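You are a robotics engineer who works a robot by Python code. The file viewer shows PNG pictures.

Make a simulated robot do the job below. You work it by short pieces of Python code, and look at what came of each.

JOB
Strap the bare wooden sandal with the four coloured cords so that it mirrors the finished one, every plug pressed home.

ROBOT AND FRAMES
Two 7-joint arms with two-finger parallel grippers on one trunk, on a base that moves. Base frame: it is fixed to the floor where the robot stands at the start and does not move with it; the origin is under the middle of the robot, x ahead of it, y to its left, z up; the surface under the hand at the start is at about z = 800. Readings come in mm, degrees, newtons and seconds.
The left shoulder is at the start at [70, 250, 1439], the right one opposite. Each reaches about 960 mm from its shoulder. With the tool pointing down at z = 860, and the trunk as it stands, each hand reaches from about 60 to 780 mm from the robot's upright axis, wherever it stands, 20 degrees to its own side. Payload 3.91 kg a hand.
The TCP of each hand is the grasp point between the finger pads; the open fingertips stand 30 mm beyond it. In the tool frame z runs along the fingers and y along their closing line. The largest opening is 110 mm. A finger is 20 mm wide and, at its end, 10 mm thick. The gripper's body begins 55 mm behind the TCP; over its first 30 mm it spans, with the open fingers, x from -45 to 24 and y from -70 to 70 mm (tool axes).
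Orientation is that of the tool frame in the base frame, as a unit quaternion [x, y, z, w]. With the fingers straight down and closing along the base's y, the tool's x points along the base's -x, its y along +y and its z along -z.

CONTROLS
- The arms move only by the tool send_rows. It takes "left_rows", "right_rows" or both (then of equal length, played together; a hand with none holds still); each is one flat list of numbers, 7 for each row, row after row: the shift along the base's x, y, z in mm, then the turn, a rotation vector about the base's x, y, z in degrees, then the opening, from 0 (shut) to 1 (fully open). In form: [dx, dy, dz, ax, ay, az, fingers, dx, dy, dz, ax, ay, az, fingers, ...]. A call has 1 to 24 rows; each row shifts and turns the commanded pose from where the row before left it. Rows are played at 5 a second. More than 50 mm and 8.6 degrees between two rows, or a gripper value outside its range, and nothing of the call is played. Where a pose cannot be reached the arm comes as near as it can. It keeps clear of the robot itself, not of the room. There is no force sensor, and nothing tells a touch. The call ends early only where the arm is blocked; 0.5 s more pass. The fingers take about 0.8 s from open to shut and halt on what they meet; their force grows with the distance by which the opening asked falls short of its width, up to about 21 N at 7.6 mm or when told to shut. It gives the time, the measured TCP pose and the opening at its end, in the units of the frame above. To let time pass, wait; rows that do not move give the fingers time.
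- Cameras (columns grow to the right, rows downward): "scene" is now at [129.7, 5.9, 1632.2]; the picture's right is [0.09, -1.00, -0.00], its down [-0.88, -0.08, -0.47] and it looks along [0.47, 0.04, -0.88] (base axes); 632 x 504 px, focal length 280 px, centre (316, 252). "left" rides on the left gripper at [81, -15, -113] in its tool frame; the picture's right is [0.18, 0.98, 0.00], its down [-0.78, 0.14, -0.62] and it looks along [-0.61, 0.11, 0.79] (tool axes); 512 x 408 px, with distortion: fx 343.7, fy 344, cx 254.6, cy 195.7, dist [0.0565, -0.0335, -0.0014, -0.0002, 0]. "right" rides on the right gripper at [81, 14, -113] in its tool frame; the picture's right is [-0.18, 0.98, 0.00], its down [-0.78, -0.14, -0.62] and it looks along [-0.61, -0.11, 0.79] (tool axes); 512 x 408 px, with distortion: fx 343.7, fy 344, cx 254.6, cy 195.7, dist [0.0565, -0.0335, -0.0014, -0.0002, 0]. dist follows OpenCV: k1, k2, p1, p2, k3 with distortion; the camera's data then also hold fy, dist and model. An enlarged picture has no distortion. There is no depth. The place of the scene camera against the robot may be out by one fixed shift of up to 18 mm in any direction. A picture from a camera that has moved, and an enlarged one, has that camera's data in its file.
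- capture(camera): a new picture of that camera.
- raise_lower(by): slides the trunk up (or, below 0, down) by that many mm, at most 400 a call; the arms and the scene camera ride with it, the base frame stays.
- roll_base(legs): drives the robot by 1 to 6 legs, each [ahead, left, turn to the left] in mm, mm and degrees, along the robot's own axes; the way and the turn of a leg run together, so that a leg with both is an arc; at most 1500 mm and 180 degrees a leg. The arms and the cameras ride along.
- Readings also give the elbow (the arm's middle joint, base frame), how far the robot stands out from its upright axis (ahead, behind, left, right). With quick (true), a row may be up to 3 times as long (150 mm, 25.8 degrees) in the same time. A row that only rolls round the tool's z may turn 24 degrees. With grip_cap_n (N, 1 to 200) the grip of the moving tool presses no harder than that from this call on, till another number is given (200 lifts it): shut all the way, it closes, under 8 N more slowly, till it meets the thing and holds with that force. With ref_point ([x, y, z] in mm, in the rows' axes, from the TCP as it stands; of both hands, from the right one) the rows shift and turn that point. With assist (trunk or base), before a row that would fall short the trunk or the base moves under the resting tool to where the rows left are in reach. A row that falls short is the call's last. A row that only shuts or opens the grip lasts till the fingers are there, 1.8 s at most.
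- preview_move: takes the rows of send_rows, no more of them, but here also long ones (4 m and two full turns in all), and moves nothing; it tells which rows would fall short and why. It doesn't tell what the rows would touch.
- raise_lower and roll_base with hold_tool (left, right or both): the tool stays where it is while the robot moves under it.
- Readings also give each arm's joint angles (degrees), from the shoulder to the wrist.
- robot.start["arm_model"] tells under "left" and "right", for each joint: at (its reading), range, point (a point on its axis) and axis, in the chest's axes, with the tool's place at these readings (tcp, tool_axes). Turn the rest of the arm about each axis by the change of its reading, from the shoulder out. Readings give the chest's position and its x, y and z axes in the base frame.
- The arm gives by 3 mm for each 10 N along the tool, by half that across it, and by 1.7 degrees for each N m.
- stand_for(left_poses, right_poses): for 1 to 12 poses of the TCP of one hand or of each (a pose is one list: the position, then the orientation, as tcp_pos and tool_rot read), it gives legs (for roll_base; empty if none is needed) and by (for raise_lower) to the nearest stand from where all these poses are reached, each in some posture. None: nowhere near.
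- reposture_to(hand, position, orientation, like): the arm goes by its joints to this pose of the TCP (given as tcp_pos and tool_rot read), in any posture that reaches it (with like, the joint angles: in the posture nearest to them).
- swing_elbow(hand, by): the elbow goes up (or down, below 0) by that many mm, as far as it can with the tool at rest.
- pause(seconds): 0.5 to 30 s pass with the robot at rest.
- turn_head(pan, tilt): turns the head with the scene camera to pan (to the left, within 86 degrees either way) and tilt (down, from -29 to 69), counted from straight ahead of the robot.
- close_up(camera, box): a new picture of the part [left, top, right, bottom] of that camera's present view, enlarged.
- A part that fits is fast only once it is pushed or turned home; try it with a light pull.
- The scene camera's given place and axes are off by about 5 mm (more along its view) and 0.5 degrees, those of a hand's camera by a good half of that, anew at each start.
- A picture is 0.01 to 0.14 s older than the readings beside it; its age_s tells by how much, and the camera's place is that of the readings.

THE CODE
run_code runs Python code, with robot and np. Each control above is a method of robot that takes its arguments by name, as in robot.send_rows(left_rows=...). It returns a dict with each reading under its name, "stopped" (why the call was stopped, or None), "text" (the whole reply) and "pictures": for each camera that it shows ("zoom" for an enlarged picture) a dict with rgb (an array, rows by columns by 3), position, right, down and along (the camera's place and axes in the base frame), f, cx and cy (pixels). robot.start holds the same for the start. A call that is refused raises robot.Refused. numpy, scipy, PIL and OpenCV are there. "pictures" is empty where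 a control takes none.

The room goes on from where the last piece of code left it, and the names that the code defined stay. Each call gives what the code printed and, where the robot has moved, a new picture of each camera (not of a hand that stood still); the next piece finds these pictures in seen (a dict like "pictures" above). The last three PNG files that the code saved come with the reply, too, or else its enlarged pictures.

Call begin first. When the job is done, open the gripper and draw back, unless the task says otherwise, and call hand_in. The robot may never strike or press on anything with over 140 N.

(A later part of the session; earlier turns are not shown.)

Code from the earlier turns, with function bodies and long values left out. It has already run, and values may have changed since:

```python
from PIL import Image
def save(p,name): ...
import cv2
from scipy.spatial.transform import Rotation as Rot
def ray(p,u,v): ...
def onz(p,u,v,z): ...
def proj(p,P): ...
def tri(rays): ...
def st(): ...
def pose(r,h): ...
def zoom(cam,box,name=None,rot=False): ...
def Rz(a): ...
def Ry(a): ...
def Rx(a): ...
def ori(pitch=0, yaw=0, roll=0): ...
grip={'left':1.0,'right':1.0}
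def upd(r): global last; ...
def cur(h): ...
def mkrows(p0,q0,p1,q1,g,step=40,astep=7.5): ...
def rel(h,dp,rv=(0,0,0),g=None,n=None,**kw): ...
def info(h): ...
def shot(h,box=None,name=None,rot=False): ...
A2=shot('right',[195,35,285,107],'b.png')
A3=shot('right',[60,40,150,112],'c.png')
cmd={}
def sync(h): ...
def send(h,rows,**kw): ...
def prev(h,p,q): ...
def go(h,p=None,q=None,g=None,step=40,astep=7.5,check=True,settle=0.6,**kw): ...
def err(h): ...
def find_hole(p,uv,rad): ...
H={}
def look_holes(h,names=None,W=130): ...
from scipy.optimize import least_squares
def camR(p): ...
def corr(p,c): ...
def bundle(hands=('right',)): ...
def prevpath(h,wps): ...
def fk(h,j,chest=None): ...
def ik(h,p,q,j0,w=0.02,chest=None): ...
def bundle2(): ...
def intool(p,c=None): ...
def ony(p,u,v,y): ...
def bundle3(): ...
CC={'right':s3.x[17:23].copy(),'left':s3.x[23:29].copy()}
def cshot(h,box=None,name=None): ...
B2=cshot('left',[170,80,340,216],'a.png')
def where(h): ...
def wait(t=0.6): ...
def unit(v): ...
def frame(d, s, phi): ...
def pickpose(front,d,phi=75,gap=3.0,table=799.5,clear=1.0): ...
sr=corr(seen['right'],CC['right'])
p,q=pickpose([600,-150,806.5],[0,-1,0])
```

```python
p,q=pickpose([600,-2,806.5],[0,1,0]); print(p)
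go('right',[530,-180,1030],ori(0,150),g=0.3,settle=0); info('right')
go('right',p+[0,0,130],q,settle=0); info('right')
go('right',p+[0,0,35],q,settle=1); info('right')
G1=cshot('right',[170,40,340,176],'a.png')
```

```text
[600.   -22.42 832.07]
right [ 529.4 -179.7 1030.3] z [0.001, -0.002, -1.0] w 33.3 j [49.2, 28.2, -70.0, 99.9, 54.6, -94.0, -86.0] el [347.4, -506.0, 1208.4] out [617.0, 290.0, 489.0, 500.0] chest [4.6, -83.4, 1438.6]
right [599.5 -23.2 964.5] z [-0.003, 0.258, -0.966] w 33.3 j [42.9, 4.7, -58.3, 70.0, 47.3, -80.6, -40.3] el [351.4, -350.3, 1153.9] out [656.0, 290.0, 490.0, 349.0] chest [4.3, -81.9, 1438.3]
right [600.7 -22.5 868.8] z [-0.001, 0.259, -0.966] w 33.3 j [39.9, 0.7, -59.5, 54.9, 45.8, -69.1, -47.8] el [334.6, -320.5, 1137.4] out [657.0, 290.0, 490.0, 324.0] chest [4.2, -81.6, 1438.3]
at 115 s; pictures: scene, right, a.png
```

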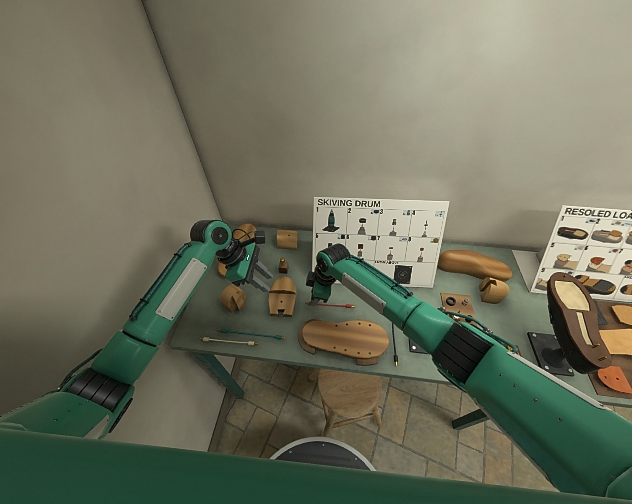

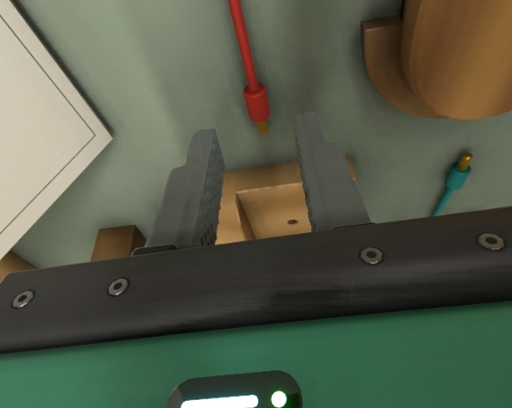

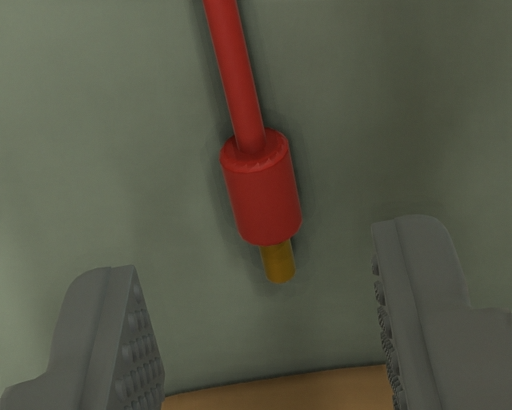

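```python
from scipy.ndimage import map_coordinates, gaussian_filter
from scipy.spatial import ConvexHull
def projN(p,P):
    q=np.asarray(P,float)-np.array(p['position'])
    c=np.stack([q@np.array(p['right']),q@np.array(p['down']),q@np.array(p['along'])],-1)
    if p.get('dist') is not None:
        K=np.array([[p['f'],0,p['cx']],[0,p.get('fy',p['f']),p['cy']],[0,0,1.]])
        return cv2.projectPoints(c.reshape(-1,3),np.zeros(3),np.zeros(3),K,np.array(p['dist'],float))[0][:,0]
    return np.stack([p['cx']+p['f']*c[...,0]/c[...,2],p['cy']+p['f']*c[...,1]/c[...,2]],-1)
BODY=[(0,6),(-1,7),(-17,7),(-18,6)]; PIN=[(0,3),(11.2,3),(12,2.3)]
def rings(F,d,prof,n=48):
    d=unit(d); a=unit(np.cross(d,[0.31,0.57,0.76])); b=np.cross(d,a); t=np.linspace(0,2*np.pi,n,endpoint=False)
    return np.concatenate([np.array(F)+d*s+r*(np.outer(np.cos(t),a)+np.outer(np.sin(t),b)) for s,r in prof])
def sil(p,F,d):
    out=[]
    for prof in(BODY,PIN):
        P=rings(F,d,prof); uv=projN(p,P); hv=ConvexHull(uv).vertices; out.append((uv[hv],hv))
    return out
def overlay(p,plugs,name,pts=(),scale=2):
    a=cv2.resize(np.asarray(p['rgb']).astype(np.uint8),None,fx=scale,fy=scale,interpolation=cv2.INTER_CUBIC)
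    for F,d in plugs:
        for uv,_ in sil(p,F,d): cv2.polylines(a,[np.round((uv+0.5)*scale-0.5).astype(np.int32)],True,(0,255,0),1)
    for P in pts:
        u,v=(proj(p,P)+0.5)*scale-0.5; cv2.drawMarker(a,(int(round(u)),int(round(v))),(255,0,255),cv2.MARKER_CROSS,12,1)
    Image.fromarray(a).save(name); return a
def fitplug(views,F0,d0,prior=None,search=(2.0,1.2,0.7,0.5),masks=None):
    d0=unit(d0); a=unit(np.cross(d0,[0.31,0.57,0.76])); b=np.cross(d0,a)
    get=lambda x:(np.array(F0)+x[:3],unit(d0+x[3]*a+x[4]*b))
    ims=[gaussian_filter(np.sqrt(np.asarray(p['rgb']).astype(float)+5),(1.2,1.2,0)) for p in views]
    x=np.zeros(5)
    for sr in search:
        F,d=get(x); M=[]
        for vi,(p,im) in enumerate(zip(views,ims)):
            k=p['f']/np.linalg.norm(F-p['position']); S=sil(p,F,d)
            for si,(uv,hv) in enumerate(S):
                oth=S[1-si][0].astype(np.float32); c=uv.mean(0)
                for i in range(len(uv)):
                    j=(i+1)%len(uv); e=uv[j]-uv[i]; L=np.linalg.norm(e)
                    if L<1e-3: continue
                    nrm=np.array([e[1],-e[0]])/L
                    if nrm@(uv[i]-c)<0: nrm=-nrm
                    m=max(1,int(L/k/0.8))
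                    for t in (np.arange(m)+0.5)/m:
                        u=uv[i]+t*e
                        if not(8<u[0]<im.shape[1]-8 and 8<u[1]<im.shape[0]-8): continue
                        if si==1 and cv2.pointPolygonTest(oth,(float(u[0]),float(u[1])),True)>-0.5*k: continue
                        if masks and masks[vi] is not None and not masks[vi](u,si): continue
                        ss=np.arange(-sr*k,sr*k+0.01,0.5); line=u[None]+ss[:,None]*nrm
                        prof=np.stack([map_coordinates(im[...,ch],[line[:,1],line[:,0]],order=1,mode='nearest') for ch in range(3)],-1)
                        g=np.gradient(prof,axis=0); gm=g.mean(1,keepdims=True)
                        g=np.sqrt(((g-gm)**2).sum(1)*6+3*gm[:,0]**2)*np.exp(-0.5*(ss/(1.2*sr*k))**2)
                        b_=int(np.argmax(g))
                        if g[b_]<0.06 or b_ in(0,len(ss)-1): continue
                        M.append((vi,si,hv[i],hv[j],t,line[b_],nrm/k*np.sqrt(min(L/k/m,1))*min(1,g[b_]/0.2)))
        def res(x):
            F,d=get(x); U=[[projN(p,rings(F,d,pr)) for pr in(BODY,PIN)] for p in views]
            r=[((1-t)*U[vi][si][i]+t*U[vi][si][j]-u)@n/0.15 for vi,si,i,j,t,u,n in M]
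            return np.r_[r,x[:3]/10,x[3:]/0.3,prior(F,d) if prior else []]
        so=least_squares(res,x,loss='cauchy'); x=so.x
    F,d=get(x); return F,d,len(M),float(np.median(np.abs(so.fun[:len(M)]))*0.15)
def tablefit(p,tip,back,name='a.png'):
    T=onz(p,*tip,806.5); B=onz(p,*back,806.5); d=unit(T-B); F=B+18*d
    F,d,n,e=fitplug([p],F,d,prior=lambda F,d:[(F[2]-806.5)*3,d[2]*100]); overlay(p,[(F,d)],name); print('len',np.linalg.norm(T-B),F,d,n,e)
    return F,d
F,d=tablefit(G1,(282,274),(254,148))
print(where('right')[0],cmd['right'][0])
```

```text
len 28.549221538397468 [601.5   22.03 779.87] [-0.02  0.99  0.17] 124 0.05134928543856918
[600.36 -22.35 868.73] [600.   -22.42 867.07]
at 115 s; pictures: a.png
```

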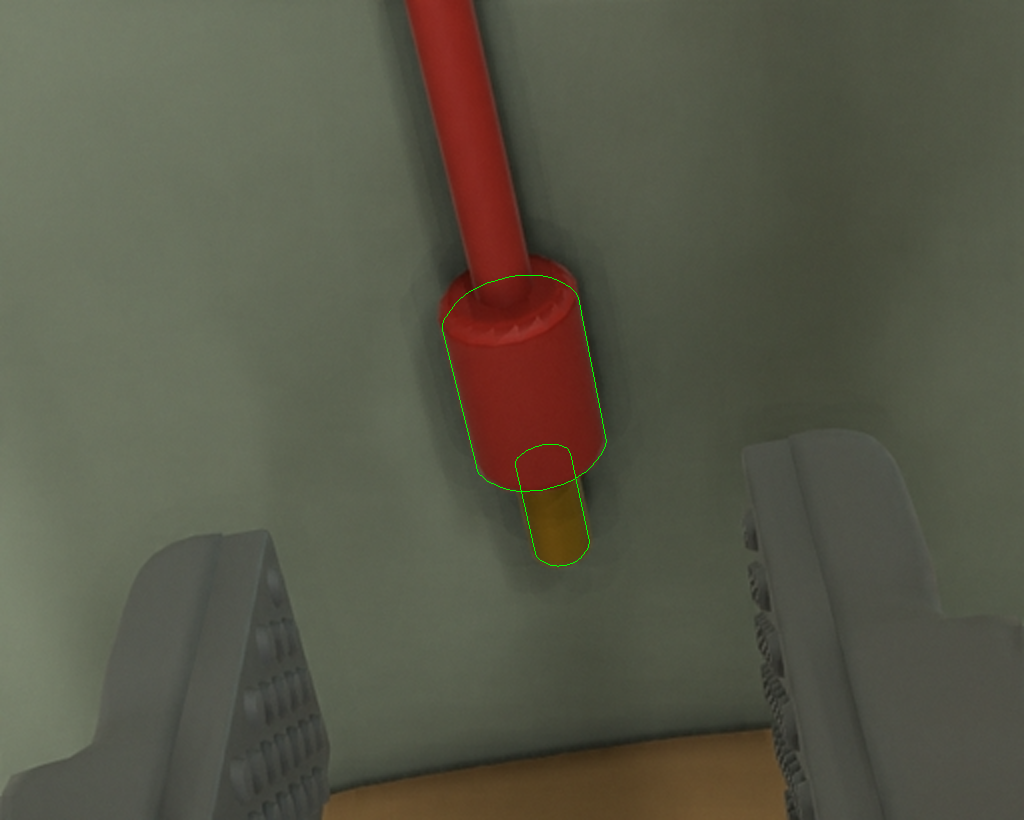

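```python
def wid(p,a,b,z=806):
    P=onz(p,*((np.array(a)+b)/2),z); o,da=ray(p,*a); _,db=ray(p,*b)
    return np.linalg.norm(P-o)*np.arccos(da@db)
print('body',wid(G1,(229,197),(296,183)),wid(B2,(207,128),(274,137)),wid(corr(dict(A3),CC['right']),(220,255),(320,228)))
print('pin',wid(G1,(263,263),(293,257)),wid(B2,(210,198),(241,202)),wid(corr(dict(A3),CC['right']),(199,120),(247,108)))
A3c=corr(A3,CC['right']); print([onz(A3c,*uv,806) for uv in[(207,63),(243,172),(293,317)]])
Image.fromarray(cv2.resize(np.asarray(A3['rgb']).astype(np.uint8),None,fx=2,fy=2,interpolation=cv2.INTER_CUBIC)).save('a.png')
print('hole',[wid(corr(A2,CC['right']),a,b,827) for a,b in[((84,198),(151,198)),((78,198),(157,198))]])
```

```text
body 11.881766553004349 12.242717762352504 11.911088071746427
pin 5.689024462810507 5.921948481808623 5.520095570485516
[array([ 420.09, -271.24,  806.  ]), array([ 432.15, -271.62,  806.  ]), array([ 449.19, -271.91,  806.  ])]
hole [np.float64(7.165370862322744), np.float64(8.448453979436412)]
at 115 s; pictures: a.png
```

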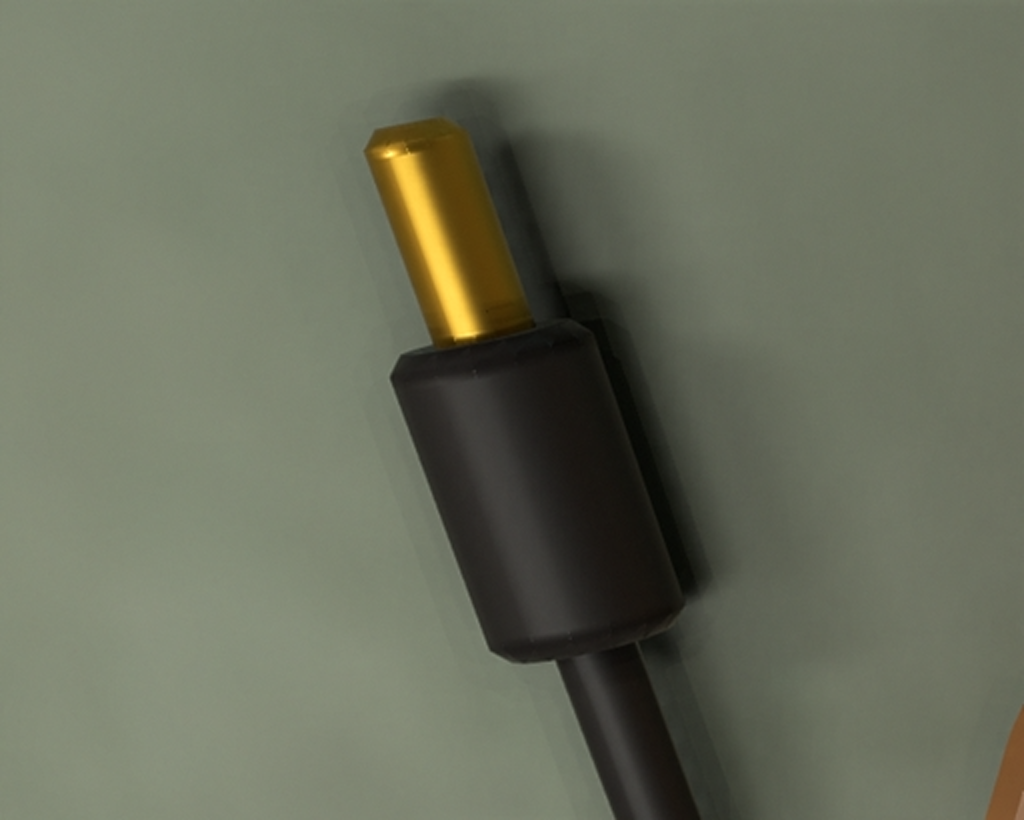

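```python
BODY[:]=[(0,5),(-1,6),(-17,6),(-18,5)]; PIN[:]=[(0,2.8),(11,2.8),(12,1.9)]
def fitplug(views,F0,d0,prior=None,search=(2.0,1.2,0.7,0.5),masks=None):
    d0=unit(d0); a=unit(np.cross(d0,[0.31,0.57,0.76])); b=np.cross(d0,a)
    get=lambda x:(np.array(F0)+x[:3],unit(d0+x[3]*a+x[4]*b))
    ims=[gaussian_filter(np.sqrt(np.asarray(p['rgb']).astype(float)+5),(1.2,1.2,0)) for p in views]
    x=np.zeros(5)
    for sr in search:
        F,d=get(x); M=[]
        for vi,(p,im) in enumerate(zip(views,ims)):
            k=p['f']/np.linalg.norm(F-p['position']); S=sil(p,F,d)
            for si,(uv,hv) in enumerate(S):
                oth=S[1-si][0].astype(np.float32); c=uv.mean(0)
                for i in range(len(uv)):
                    j=(i+1)%len(uv); e=uv[j]-uv[i]; L=np.linalg.norm(e)
                    if L<1e-3: continue
                    nrm=np.array([e[1],-e[0]])/L
                    if nrm@(uv[i]-c)<0: nrm=-nrm
                    m=max(1,int(L/k/0.8))
                    for t in (np.arange(m)+0.5)/m:
                        u=uv[i]+t*e
                        if not(8<u[0]<im.shape[1]-8 and 8<u[1]<im.shape[0]-8): continue
                        if si==1 and cv2.pointPolygonTest(oth,(float(u[0]),float(u[1])),True)>-0.5*k: continue
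                        if masks and masks[vi] is not None and not masks[vi](u,si): continue
                        ss=np.arange(-sr*k,sr*k+0.01,0.5); line=u[None]+ss[:,None]*nrm
                        prof=np.stack([map_coordinates(im[...,ch],[line[:,1],line[:,0]],order=1,mode='nearest') for ch in range(3)],-1)
                        g=np.gradient(prof,axis=0); gm=g.mean(1,keepdims=True)
                        g=np.sqrt(((g-gm)**2).sum(1)*6+3*gm[:,0]**2)*np.exp(-0.5*(ss/(1.2*sr*k))**2)
                        b_=int(np.argmax(g))
                        if g[b_]<0.06 or b_ in(0,len(ss)-1): continue
                        M.append((vi,si,hv[i],hv[j],t,line[b_],nrm/k*np.sqrt(min(L/k/m,1))*min(1,g[b_]/0.2)))
        sc=0.25*sr
        def res(x):
            F,d=get(x); U=[[projN(p,rings(F,d,pr)) for pr in(BODY,PIN)] for p in views]
            r=np.array([((1-t)*U[vi][si][i]+t*U[vi][si][j]-u)@n/sc for vi,si,i,j,t,u,n in M])
            r=np.sign(r)*np.sqrt(np.log1p(r**2))
            return np.r_[r,x[:3]/10,x[3:]/0.3,prior(F,d) if prior else []]
        so=least_squares(res,x); x=so.x
    F,d=get(x); return F,d,len(M),round(float(np.median(np.abs(so.fun[:len(M)]))*sc),3)
def tablefit(p,tip,back,name='a.png'):
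    T=onz(p,*tip,806); B=onz(p,*back,806); d=unit(T-B); F=B+18*d
    F,d,n,e=fitplug([p],F,d,prior=lambda F,d:[(F[2]-806)*3,d[2]*100]); overlay(p,[(F,d)],name); print('len',np.linalg.norm(T-B),F,d,n,e)
    return F,d
F,d=tablefit(G1,(282,274),(254,148))
```

```text
len 28.646115295610358 [599.5    0.63 804.94] [-0.01  1.   -0.  ] 117 0.03
at 115 s; pictures: a.png
```

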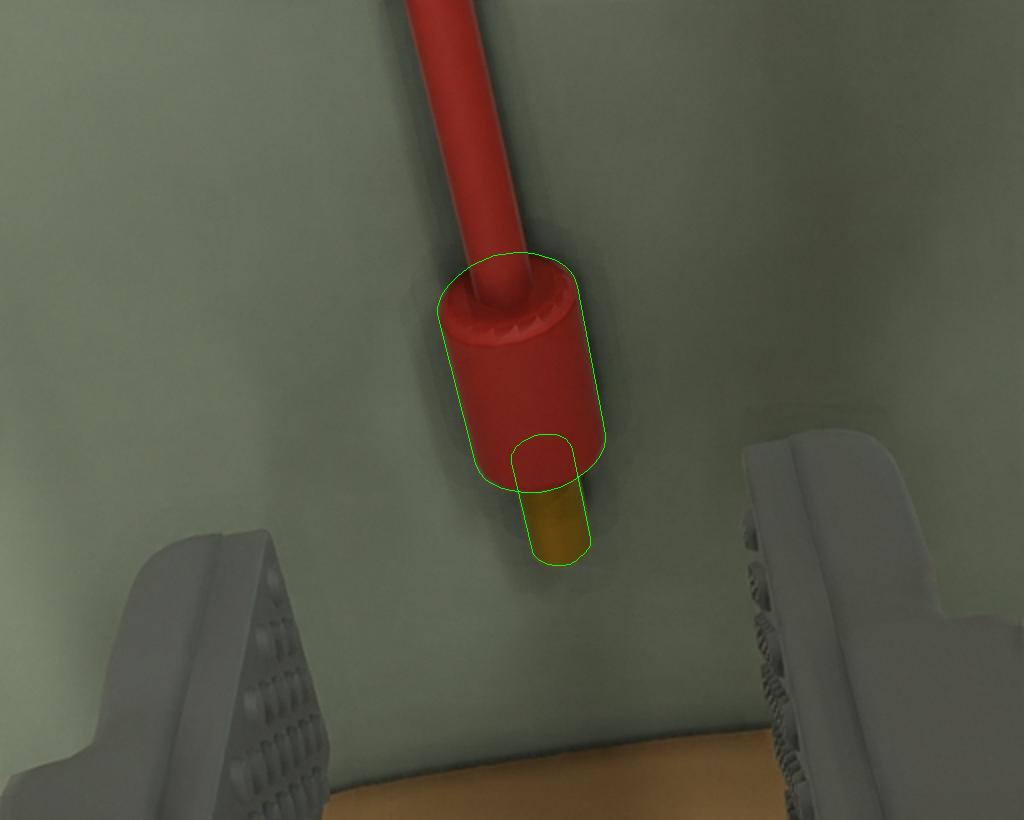

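```python
PHR=82
def relplug(pic,F,d):
    # plug pose in the tool frame of the hand whose camera took the picture (free of reading noise)
    t=intool(pic); Rw=camR(pic); Rt=camR(t); M=Rt*Rw.inv()
    return M.apply(np.array(F)-pic['position'])+t['position'],M.apply(d)
print(relplug(G1,F,d))
p,q=pickpose(F,d,PHR,table=800)
print(p)
print(prevpath('right',[(p,q),(p+[0,0,150],q),([450,-170,1020],ori(8,180)),([400,-180,980],ori(40,0,180)),([410,-190,900],ori(PHR,0,180)),([417,-194,840],ori(PHR,0,180))]))
print(prevpath('right',[(p,q),(p+[0,0,150],q),([450,-170,1020],ori(8,180)),([400,-180,980],ori(40,0,180)),([410,-100,900],ori(PHR,0,180)),([425,-92,840],ori(PHR,0,180))]))
```

```text
(array([-5.48,  0.64, 67.49]), array([-0.97,  0.01,  0.26]))
[599.59 -16.45 832.1 ]
(10, 'every row is in reach')
(10, 'every row is in reach')
at 115 s; pictures: scene
```

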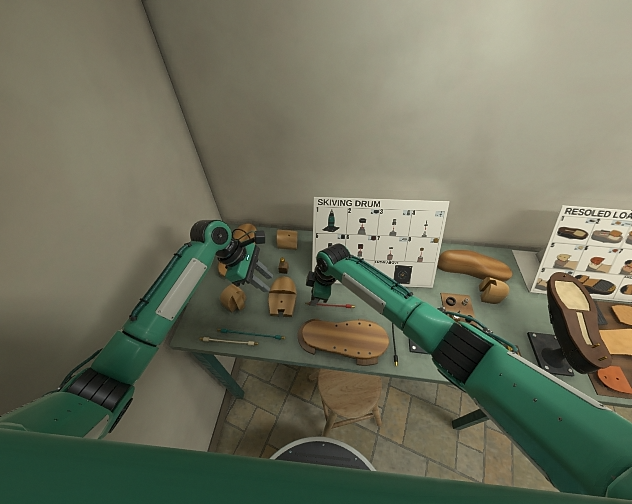

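```python
def want(phi,gap=3.0,depth=5.2):
    c,sn=np.cos(np.radians(phi)),np.sin(np.radians(phi)); dt=np.array([-sn,0,c]); nt=np.array([c,0,sn])
    A=np.array([9.7,0,29.6]);B=np.array([-9.7,0,29.6])
    return dt*(B@dt+gap)+nt*(A@nt-depth),dt
def aimshot(h,P,W=110,name=None):
    b=cshot(h); uv=proj(b,P)
    Wd,Hd=(632,504) if h=='scene' else (512,408)
    l=np.clip(uv[0]-W/2,0,Wd-W); t=np.clip(uv[1]-W*.4,0,Hd-W*.8)
    return cshot(h,[l,t,l+W,t+W*.8],name)
def seeplug(h,F,d,table=False,name='a.png',search=(2.5,1.5,0.8,0.5)):
    pic=aimshot(h,F-3*d)
    pr=(lambda F_,d_:[(F_[2]-805.5)*1,d_[2]*60]) if table else (lambda F_,d_:list((F_-F)/3)+list((d_-d)/0.1))
    F2,d2,n,e=fitplug([pic],F,d,prior=pr,search=search); overlay(pic,[(F2,d2)],name,scale=1)
    Ft,dt=relplug(pic,F2,d2); print('plug',F2,d2,n,e,'in tool',Ft,dt)
    return F2,d2,Ft,dt
go('right',p+[0,0,10],q,step=10,settle=0.8)
F,d,Ft,dt=seeplug('right',F,d,True)
e=q.apply(Ft-want(PHR)[0]); print('to go',e)
rel('right',e,n=2); wait(0.8)
F,d,Ft,dt=seeplug('right',F,d,True,'b.png')
e=q.apply(Ft-want(PHR)[0]); print('to go',e,where('right')[0])
```

```text
plug [598.58   0.41 804.44] [-0.01  1.    0.01] 118 0.018 in tool [-12.06   0.99  40.73] [-0.99  0.01  0.13]
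to go [ -1.     0.88 -13.19]
plug [598.66  -0.37 804.76] [-0.01  1.    0.01] 116 0.023 in tool [-13.54   0.08  28.26] [-0.99  0.01  0.13]
to go [-0.09  0.61 -0.63] [598.61 -17.45 831.  ]
at 118 s; pictures: scene, right, a.png, b.png
```

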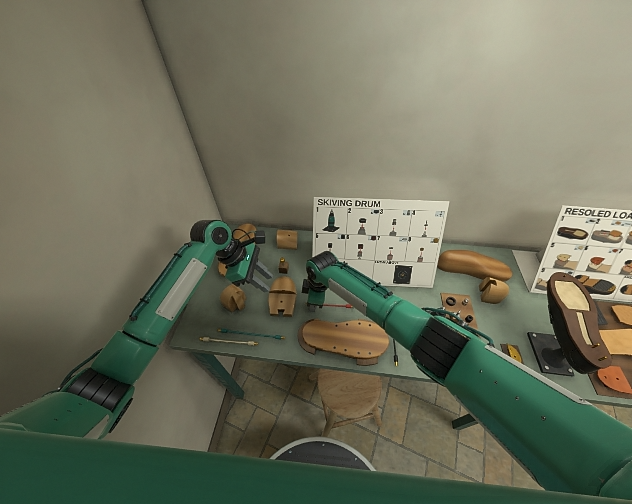

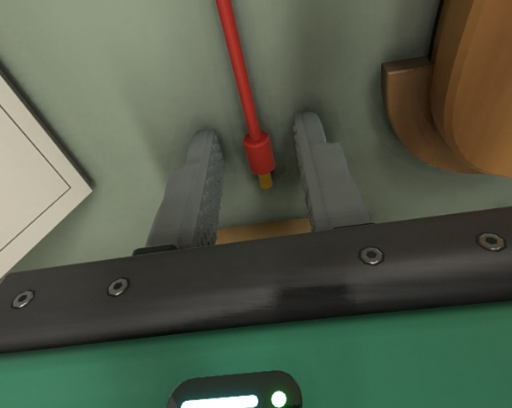

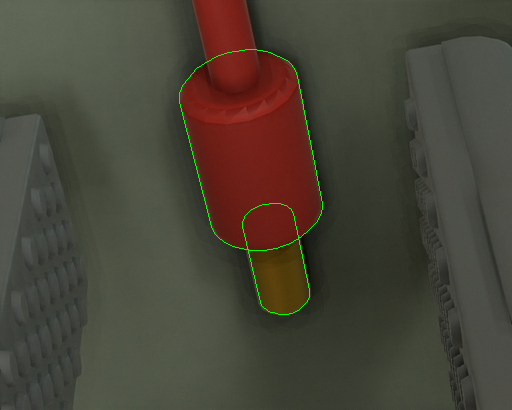

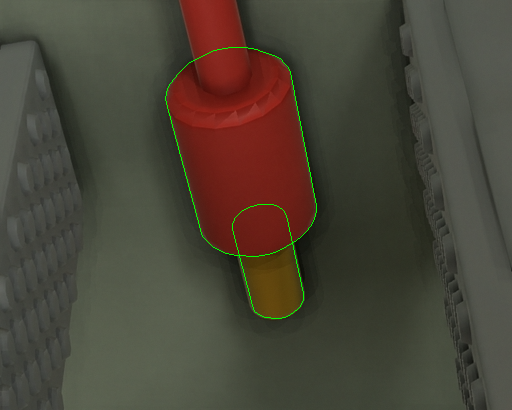

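```python
rel('right',[0,0,0],g=0); wait(); info('right')
def heldfit(h,Ft,dt,name='a.png',W=90):
    pic=shot(h); t=intool(pic); uv=proj(t,Ft-3*dt)
    pic=shot(h,[uv[0]-W/2,uv[1]-W*.4,uv[0]+W/2,uv[1]+W*.4]); t=intool(pic)
    F2,d2,n,e=fitplug([t],Ft,dt,prior=lambda F_,d_:list((F_-Ft)/1.5)+list((d_-dt)/0.05)+[(F_-9*d_)[1]/0.3],search=(1.2,0.8,0.5))
    overlay(t,[(F2,d2)],name,scale=1); print('held',h,F2,np.round(d2,3).tolist(),n,e); return F2,d2
HR=heldfit('right',Ft,dt)
go('right',cmd['right'][0]+[0,0,130],step=25,settle=0)
go('right',[450,-170,1020],ori(8,180),step=30,settle=1.5); info('right')
HR=heldfit('right',*HR,'b.png')
```

```text
right [599.3 -16.7 831.3] z [-0.003, 0.138, -0.99] w 10.6 j [41.4, -5.2, -62.6, 43.0, 41.6, -67.1, -47.6] el [340.3, -277.5, 1147.1] out [657.0, 290.0, 490.0, 313.0] chest [4.9, -81.1, 1438.3]
held right [-14.18  -0.28  29.  ] [-0.993, -0.012, 0.116] 94 0.041
right [ 448.7 -171.7 1022.7] z [-0.138, 0.003, -0.99] w 10.6 j [47.9, 30.2, -74.7, 107.5, 61.1, -95.2, -107.9] el [336.1, -518.0, 1208.2] out [617.0, 290.0, 489.0, 509.0] chest [4.0, -82.4, 1438.0]
held right [-14.29  -0.42  29.17] [-0.994, -0.016, 0.109] 96 0.044
at 125 s; pictures: scene, right, a.png, b.png
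```

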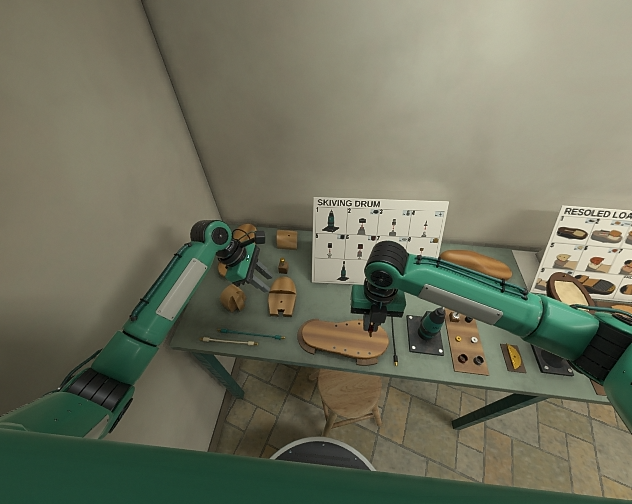

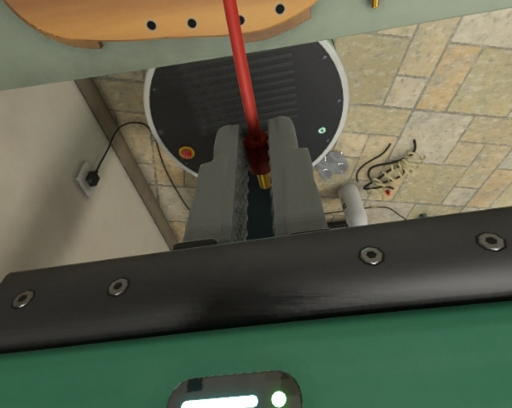

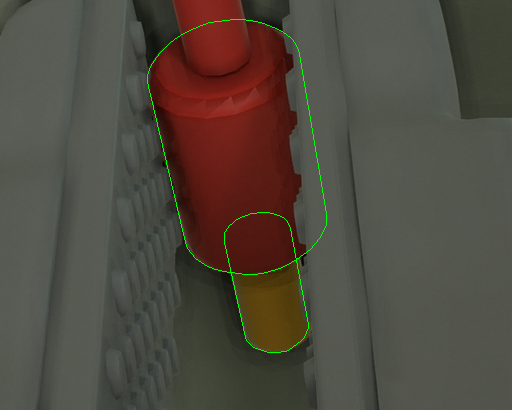

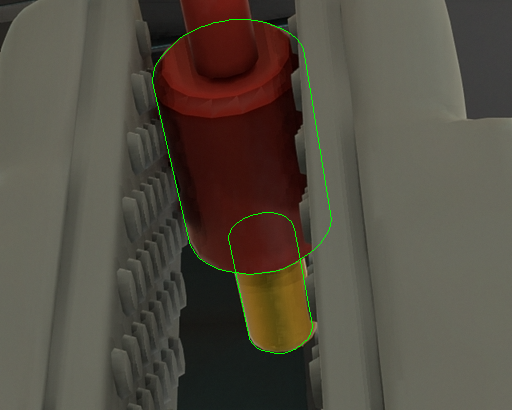

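```python
PHL=60
def leftpose(F,d,back=0,phi=None,gap=3.0,depth=11,s=(0,-1,0)):
    phi=phi or PHL
    q=frame(d,s,phi); Ft,dt=want(phi,gap,depth)
    return np.array(F)-q.apply(Ft)-back*q.apply([0,0,1]),q
print(want(60,3,11))
F2=np.array([565,-170,935.]); d2=unit([0.82,0,-0.57])
p,q=leftpose(F2,d2); p=p+[0,70,0]; print(p)
go('left',p+[0,80,20],q,g=0.35,settle=0); info('left')
go('left',p,q,settle=1); info('left')
L1=cshot('left',None,'a.png')
```

```text
(array([-12.95,   0.  ,  29.97]), array([-0.87,  0.  ,  0.5 ]))
[543.49 -80.52 949.95]
left [546.   -1.2 971. ] z [0.413, -0.865, -0.286] w 38.7 j [2.2, 13.2, -14.7, 90.7, 82.5, -51.7, 43.9] el [105.1, 252.6, 1051.1] out [581.0, 290.0, 406.0, 509.0] chest [4.0, -83.6, 1439.4]
left [545.6 -79.1 949.5] z [0.413, -0.865, -0.286] w 38.7 j [3.8, 6.3, -19.7, 85.8, 76.9, -46.6, 43.2] el [118.3, 203.8, 1044.8] out [582.0, 290.0, 356.0, 510.0] chest [4.0, -83.9, 1439.4]
at 130 s; pictures: scene, left, a.png
```

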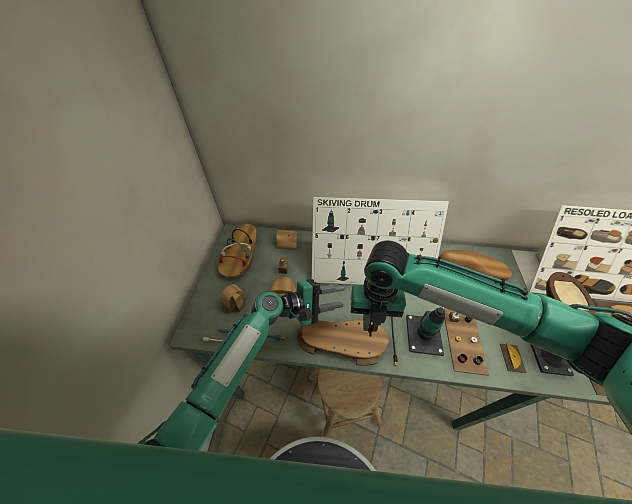

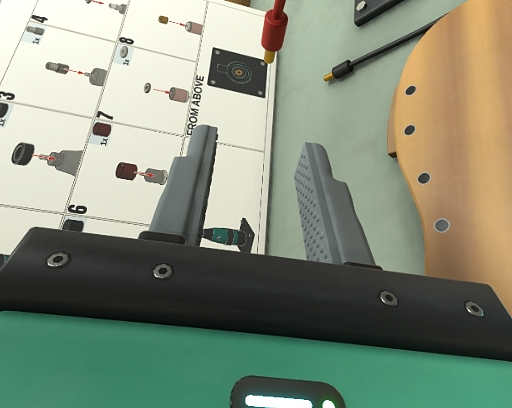

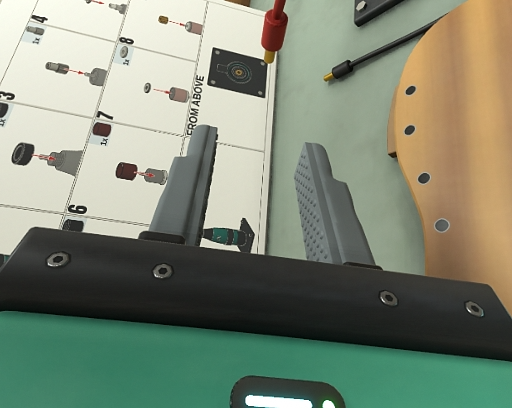

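```python
L1=cshot('left',[220,0,330,88],'a.png')
T=ony(L1,*proj(L1,ony(corr(seen['left'],CC['left']),269,61,-172)),-172); B=ony(corr(seen['left'],CC['left']),277,17,-172); print(T,B,np.linalg.norm(T-B))
d2=unit(T-B); F2=T-12*d2
F2,d2,n,e=fitplug([L1],F2,d2,search=(3,2,1,0.6,0.5)); print(F2,d2,n,e); overlay(L1,[(F2,d2)],'b.png',scale=1);
```

```text
[ 567.67 -172.    932.17] [ 544.54 -172.    950.51] 29.51747811027897
[ 559.86 -173.87  938.61] [ 0.79  0.03 -0.62] 121 0.029
at 130 s; pictures: a.png, b.png
```

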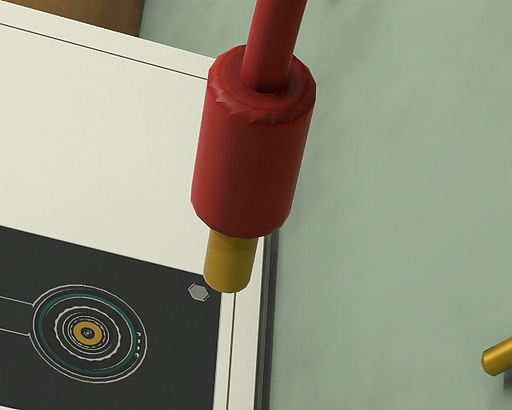

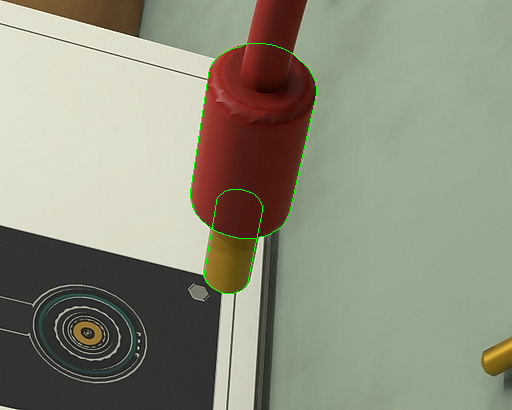

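```python
DEP=12.5
p,q=leftpose(F2,d2,depth=DEP); off=cmd['left'][0]-where('left')[0]; print(off)
go('left',p+off+[0,25,0],q,step=20,settle=0.8)
F2,d2,Ft,dt=seeplug('left',F2,d2,name='a.png')
e=q.apply(Ft-want(PHL,3,DEP)[0]); print('to go',e)
rel('left',e,n=3); wait(0.8)
F2,d2,Ft,dt=seeplug('left',F2,d2,name='b.png')
e=q.apply(Ft-want(PHL,3,DEP)[0]); print('to go',e); info('left')
```

```text
[-2.59 -1.71  0.18]
plug [ 560.3  -173.69  937.44] [ 0.79  0.01 -0.62] 91 0.032 in tool [-2.26  1.74 51.14] [-0.86  0.    0.52]
to go [  0.48 -25.13  -2.58]
plug [ 559.7  -175.03  936.85] [ 0.79  0.02 -0.62] 79 0.03 in tool [-14.65  -2.09  28.88] [-0.86  0.    0.51]
to go [2.02 0.32 1.08]
left [ 537.6 -156.8  954.1] z [0.415, -0.851, -0.322] w 38.7 j [4.4, 0.1, -24.7, 85.1, 64.7, -42.4, 53.5] el [118.3, 158.9, 1040.5] out [574.0, 290.0, 315.0, 510.0] chest [4.2, -83.4, 1437.9]
at 135 s; pictures: scene, left, a.png, b.png
```

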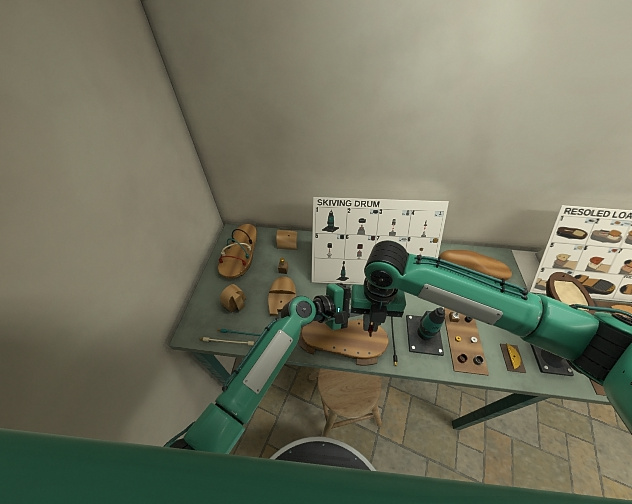

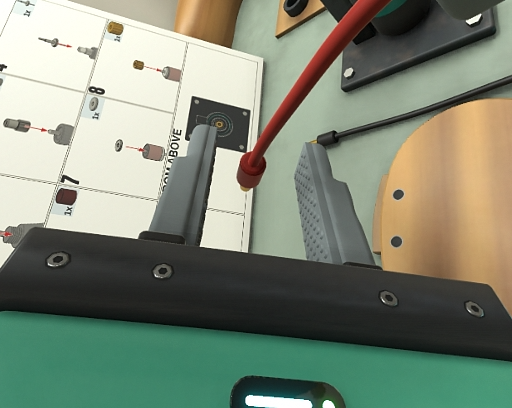

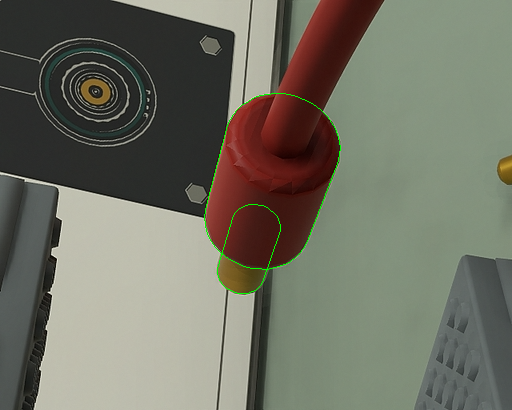

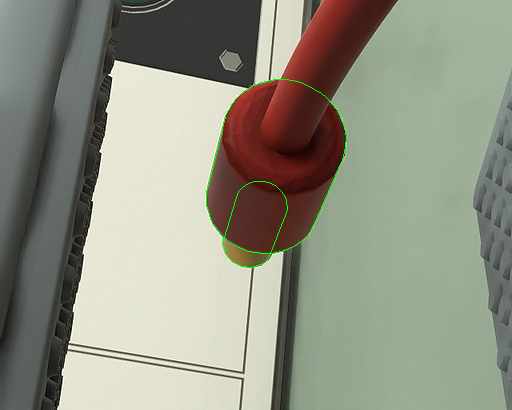

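```python
rel('left',e); wait(0.6)
F2,d2,Ft,dt=seeplug('left',F2,d2,name='a.png')
rel('left',[0,0,0],g=0); wait(); info('left')
HL=heldfit('left',Ft*[1,0,1],dt,'b.png')
HR=heldfit('right',*HR,'c.png')
def plugs():
    out=[]
    for h,(Ft,dt) in(('left',HL),('right',HR)):
        p,q=where(h); out.append((p+q.apply(Ft),q.apply(dt)))
    return out
print(plugs())
```

```text
plug [ 560.61 -174.09  938.23] [ 0.79  0.02 -0.61] 78 0.024 in tool [-13.89  -0.06  28.2 ] [-0.86  0.    0.51]
left [ 539.2 -157.5  953.9] z [0.416, -0.851, -0.322] w 11.0 j [4.6, 0.0, -24.7, 85.0, 64.6, -42.5, 53.8] el [120.4, 161.5, 1042.4] out [572.0, 290.0, 315.0, 510.0] chest [4.3, -83.4, 1437.9]
held left [-14.4    0.47  29.29] [-0.863, 0.0, 0.505] 70 0.044
held right [-14.32  -0.42  29.23] [-0.994, -0.011, 0.107] 98 0.047
[(array([ 560.86, -174.55,  936.75]), array([ 0.79,  0.02, -0.62])), (array([ 429.75, -172.46,  995.93]), array([-1.  ,  0.02,  0.03]))]
at 137 s; pictures: scene, left, a.png, b.png, c.png
```

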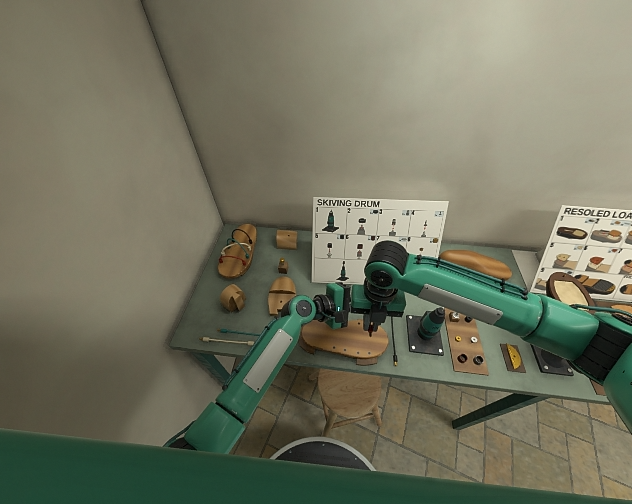

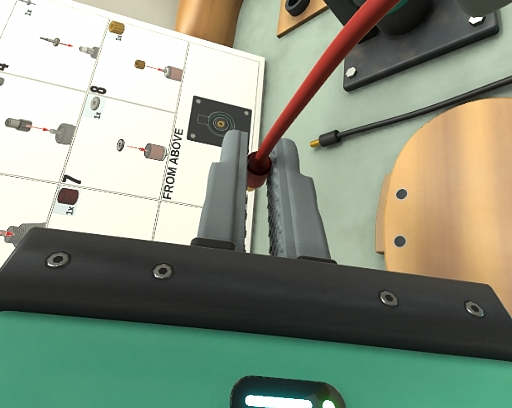

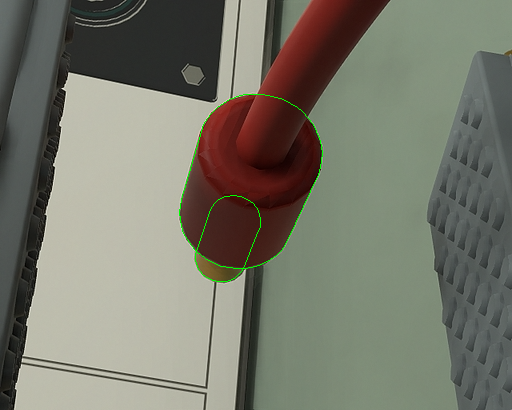

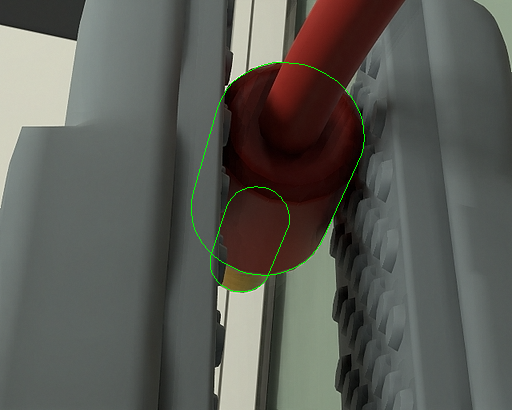

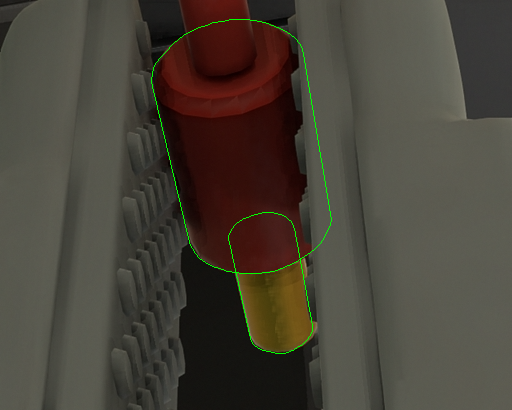

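```python
from scipy.spatial.transform import Slerp
def qfor(dt,d,s):
    a=unit(dt); b=unit(np.array([0,0,1.])-a[2]*a); A=np.array([a,b,np.cross(a,b)]).T
    a=unit(d); b=unit(np.array(s,float)-(a@np.array(s,float))*a); B=np.array([a,b,np.cross(a,b)]).T
    return Rot.from_matrix(B@A.T)
def send2(wl,wr,preview=False,**kw):
    out={}
    for h,w in(('left',wl),('right',wr)):
        p0,q0=cmd[h]; rows=[]
        for p,q in w:
            rows+=list(np.array(p)-p0)+list((q*q0.inv()).as_rotvec(degrees=True))+[grip[h]]; p0,q0=np.array(p),q
        out[h+'_rows']=[float(x) for x in rows]
    if preview: return robot.preview_move(**out)['text']
    r=upd(robot.send_rows(**out,**kw))
    if r['stopped']: sync('left'); sync('right'); raise RuntimeError(r['text'])
    cmd['left']=(np.array(wl[-1][0]),wl[-1][1]); cmd['right']=(np.array(wr[-1][0]),wr[-1][1]); return r
def bendplan(L,mid,u,c1,sl,sr,n=20):
    # ends with both pins down, the cord ends c1 apart along u (near -> far), their middle at mid
    offs={h:cmd[h][0]-where(h)[0] for h in cmd}
    held={'left':HL,'right':HR}; Bt={h:held[h][0]-18*held[h][1] for h in held}
    B0={h:cmd[h][0]-offs[h]+cmd[h][1].apply(Bt[h]) for h in held}
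    q1={'left':qfor(HL[1],[0,0,-1],sl),'right':qfor(HR[1],[0,0,-1],sr)}
    sp={h:Slerp([0,1],Rot.concatenate([cmd[h][1],q1[h]])) for h in held}
    m0=(B0['left']+B0['right'])/2; ch0=B0['left']-B0['right']; c0=np.linalg.norm(ch0)
    th0=np.arccos(-cmd['left'][1].apply(HL[1])@cmd['right'][1].apply(HR[1]))/2
    arc=lambda th:L*np.sin(th)/th
    W={'left':[],'right':[]}
    for t in np.arange(1,n+1)/n:
        th=th0+(np.pi/2-th0)*t; c=arc(th)+(c0-arc(th0))*(1-t)+(c1-arc(np.pi/2))*t**2
        ud=unit((1-t)*ch0/c0+t*unit(u)); m=m0+(np.array(mid)-m0)*t
        for h,sg in(('left',1),('right',-1)):
            q=sp[h](t); W[h].append((m+sg*ud*c/2-q.apply(Bt[h])+offs[h],q))
    print('c0',c0,'th0',np.degrees(th0),'end',W['left'][-1][0],W['right'][-1][0])
    return W['left'],W['right']
u=unit(H['f1']-H['n1']); mid=(H['f1']+H['n1'])/2+[0,0,30+55]
wl,wr=bendplan(104,mid,u,74,np.cross(u,[0,0,1]),u)
print(send2(wl,wr,True))
```

```text
c0 109.69362435383549 th0 18.112014068495007 end [ 523.2  -179.68  920.75] [ 423.2  -190.38  908.44]
every row is in reach
at 137 s; pictures: scene
```

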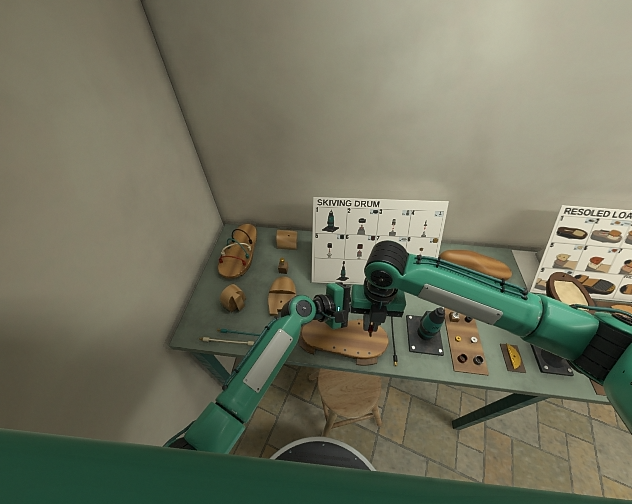

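```python
def holeobs(h,names_=None,W=100):
    base=cshot(h); out=[]
    for n in (names_ or H):
        uv=proj(base,H[n])
        if not(12<uv[0]<500 and 8<uv[1]<255): continue
        l=np.clip(uv[0]-W/2,0,512-W); t=np.clip(uv[1]-W*.4,0,408-W*.8)
        z=cshot(h,[l,t,l+W,t+W*.8]); dist=np.linalg.norm(H[n]-z['position'])
        e=find_hole(z,proj(z,H[n]),4.3*z['f']/dist)
        if e is not None: out.append((n,np.array(e[0]),z))
    return out
for h in('left','right'):
    print(h,{n:np.round(onz(z,*uv,H[n][2])-H[n],1).tolist()[:2] for n,uv,z in holeobs(h)})
send2(wl[:10],wr[:10]); wait(0.8); info('left'); info('right')
cshot('left',None,'a.png');
```

```text
left {'f1': [2.1, -1.0], 'f2': [2.1, -0.9]}
right {'n1': [-0.5, -1.5], 'n3': [-0.5, -1.5], 'n4': [-0.4, -1.5]}
left [ 534.3 -168.7  939.3] z [0.219, -0.86, -0.461] w 11.0 j [9.1, -2.0, -23.9, 81.0, 58.4, -56.7, 80.1] el [151.2, 146.7, 1046.7] out [582.0, 290.0, 312.0, 528.0] chest [3.9, -83.6, 1437.9]
right [ 428.2 -181.1  970.8] z [0.618, -0.015, -0.786] w 10.6 j [38.0, 34.5, -91.3, 118.9, -0.9, -85.4, -88.6] el [280.4, -542.2, 1168.2] out [582.0, 290.0, 312.0, 528.0] chest [3.9, -83.6, 1437.9]
at 141 s; pictures: scene, right, left, a.png
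```

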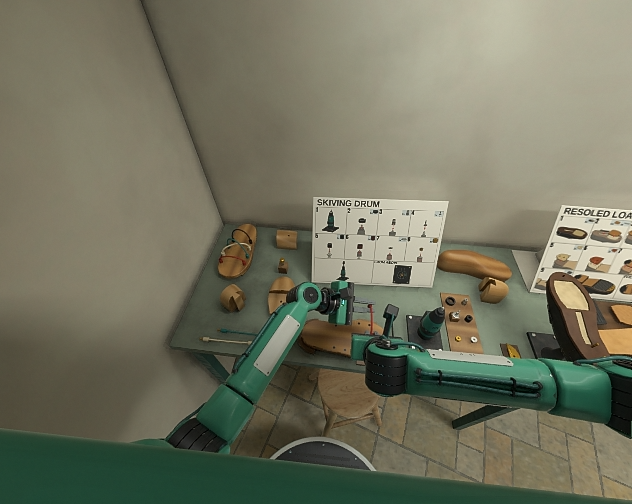

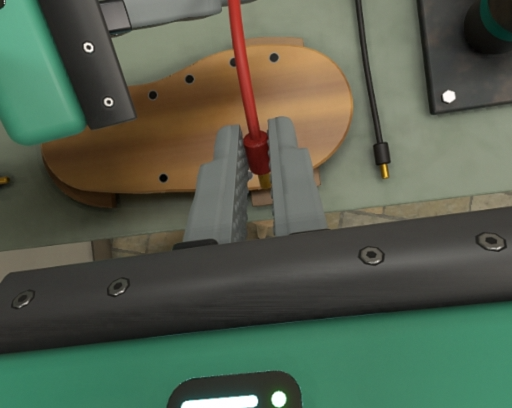

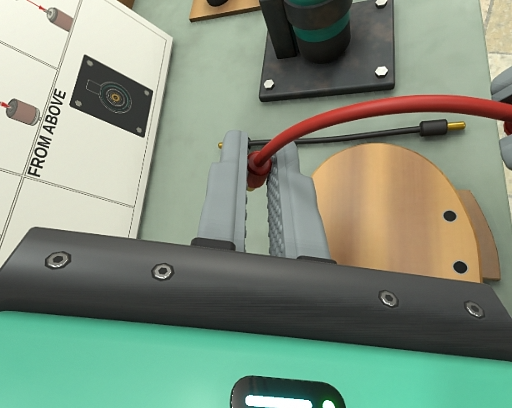

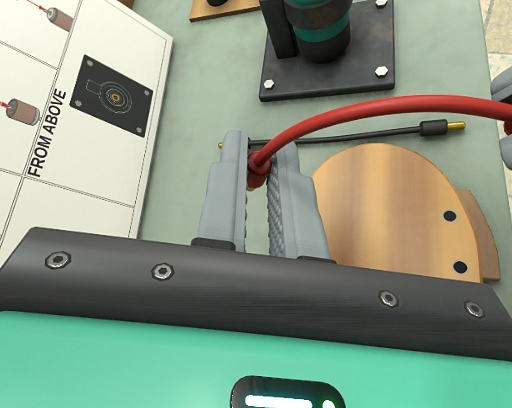

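```python
send2(wl[10:],wr[10:]); wait(1.0); info('left'); info('right')
HL=heldfit('left',*HL,'a.png'); HR=heldfit('right',*HR,'b.png'); print(plugs())
shot('scene',[300,290,420,386],'c.png');
```

```text
left [ 523.5 -179.2  920.8] z [-0.023, -0.863, -0.505] w 11.0 j [14.3, -4.3, -22.8, 72.1, 60.5, -69.9, 98.0] el [185.6, 129.8, 1059.4] out [582.0, 290.0, 313.0, 501.0] chest [5.1, -84.8, 1439.9]
right [ 423.3 -191.1  911.1] z [0.994, -0.03, -0.107] w 10.6 j [27.8, 28.3, -103.8, 94.4, -59.7, -90.3, -63.0] el [234.6, -507.6, 1120.1] out [582.0, 290.0, 313.0, 501.0] chest [5.1, -84.8, 1439.9]
held left [-13.97   0.3   28.6 ] [-0.861, -0.003, 0.509] 63 0.035
held right [-14.59  -0.38  29.7 ] [-0.995, 0.001, 0.1] 98 0.036
[(array([ 522.34, -197.19,  893.95]), array([ 0.01, -0.01, -1.  ])), (array([ 451.17, -192.24,  892.84]), array([-0.01, -0.01, -1.  ]))]
at 145 s; pictures: scene, right, left, a.png, b.png, c.png
```

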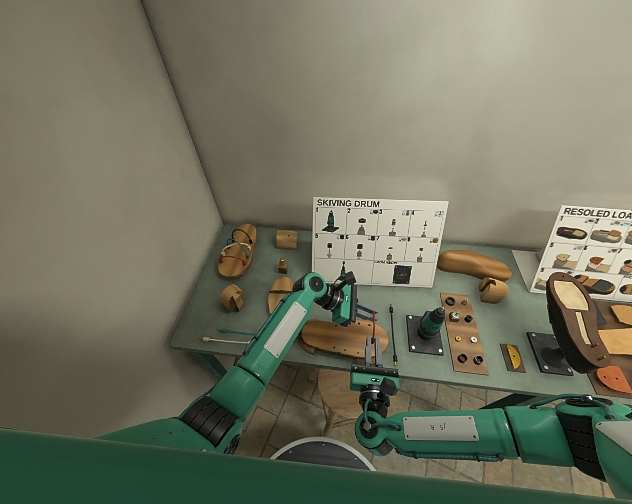

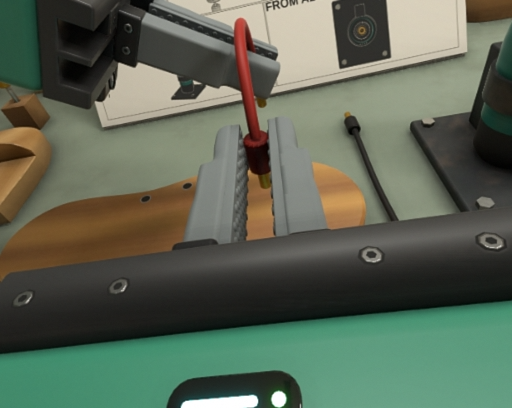

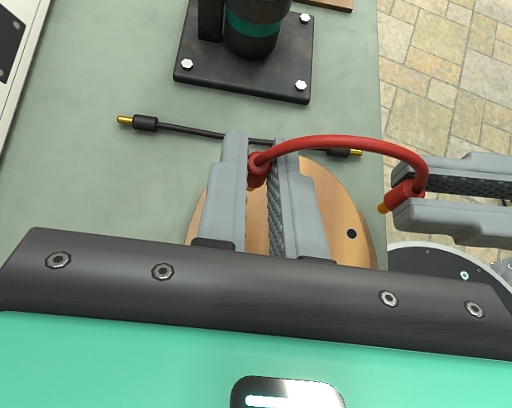

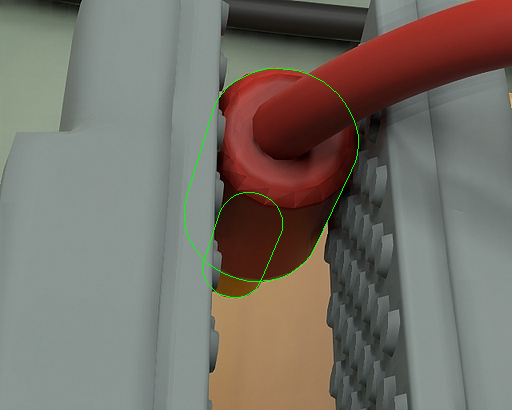

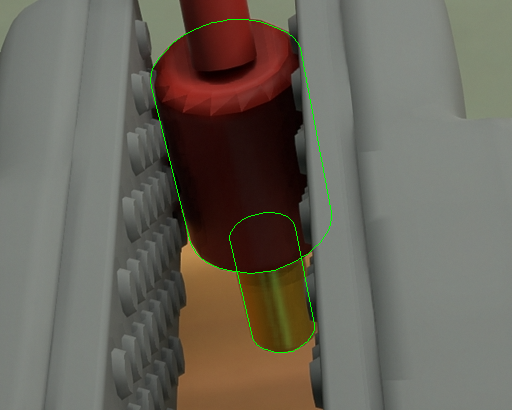

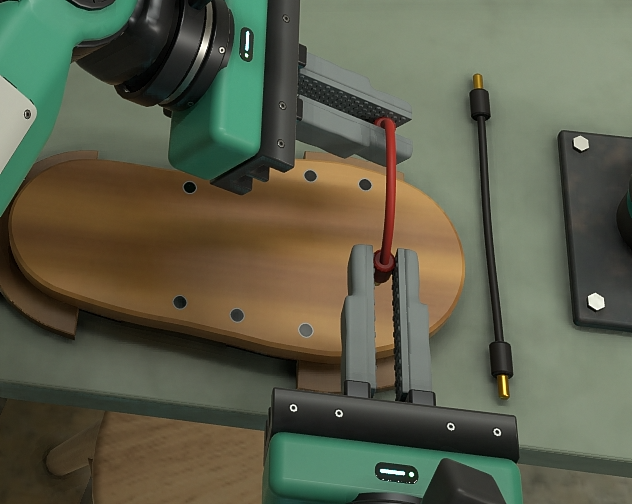

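```python
def rel2(dl,dr,n=None,t=0.8):
    dl=np.array(dl,float);dr=np.array(dr,float)
    n=n or int(max(1,np.ceil(max(np.linalg.norm(dl),np.linalg.norm(dr))/8)))
    wl=[(cmd['left'][0]+dl*(i+1)/n,cmd['left'][1]) for i in range(n)]
    wr=[(cmd['right'][0]+dr*(i+1)/n,cmd['right'][1]) for i in range(n)]
    send2(wl,wr); 
    if t: wait(t)
(Fl,dl),(Fr,dr)=plugs()
tl=H['f1']+[0,0,20]-Fl; tr=H['n1']+[3,0,20]-Fr; print(tl,tr)
rel2(tl,tr); print(plugs())
VL=aimshot('left',H['f1']+[0,0,8],110,'a.png'); VR=aimshot('right',H['n1']+[0,0,8],110,'b.png')
VLn=aimshot('left',H['n1']+[0,0,8],110,'c.png')
```

```text
[  6.68   0.19 -47.01] [ -5.79  -1.66 -45.9 ]
[(array([ 527.38, -196.65,  848.43]), array([ 0.01, -0.01, -1.  ])), (array([ 446.27, -193.89,  843.84]), array([-0.01, -0.01, -1.  ]))]
at 147 s; pictures: scene, right, left, a.png, b.png, c.png
```

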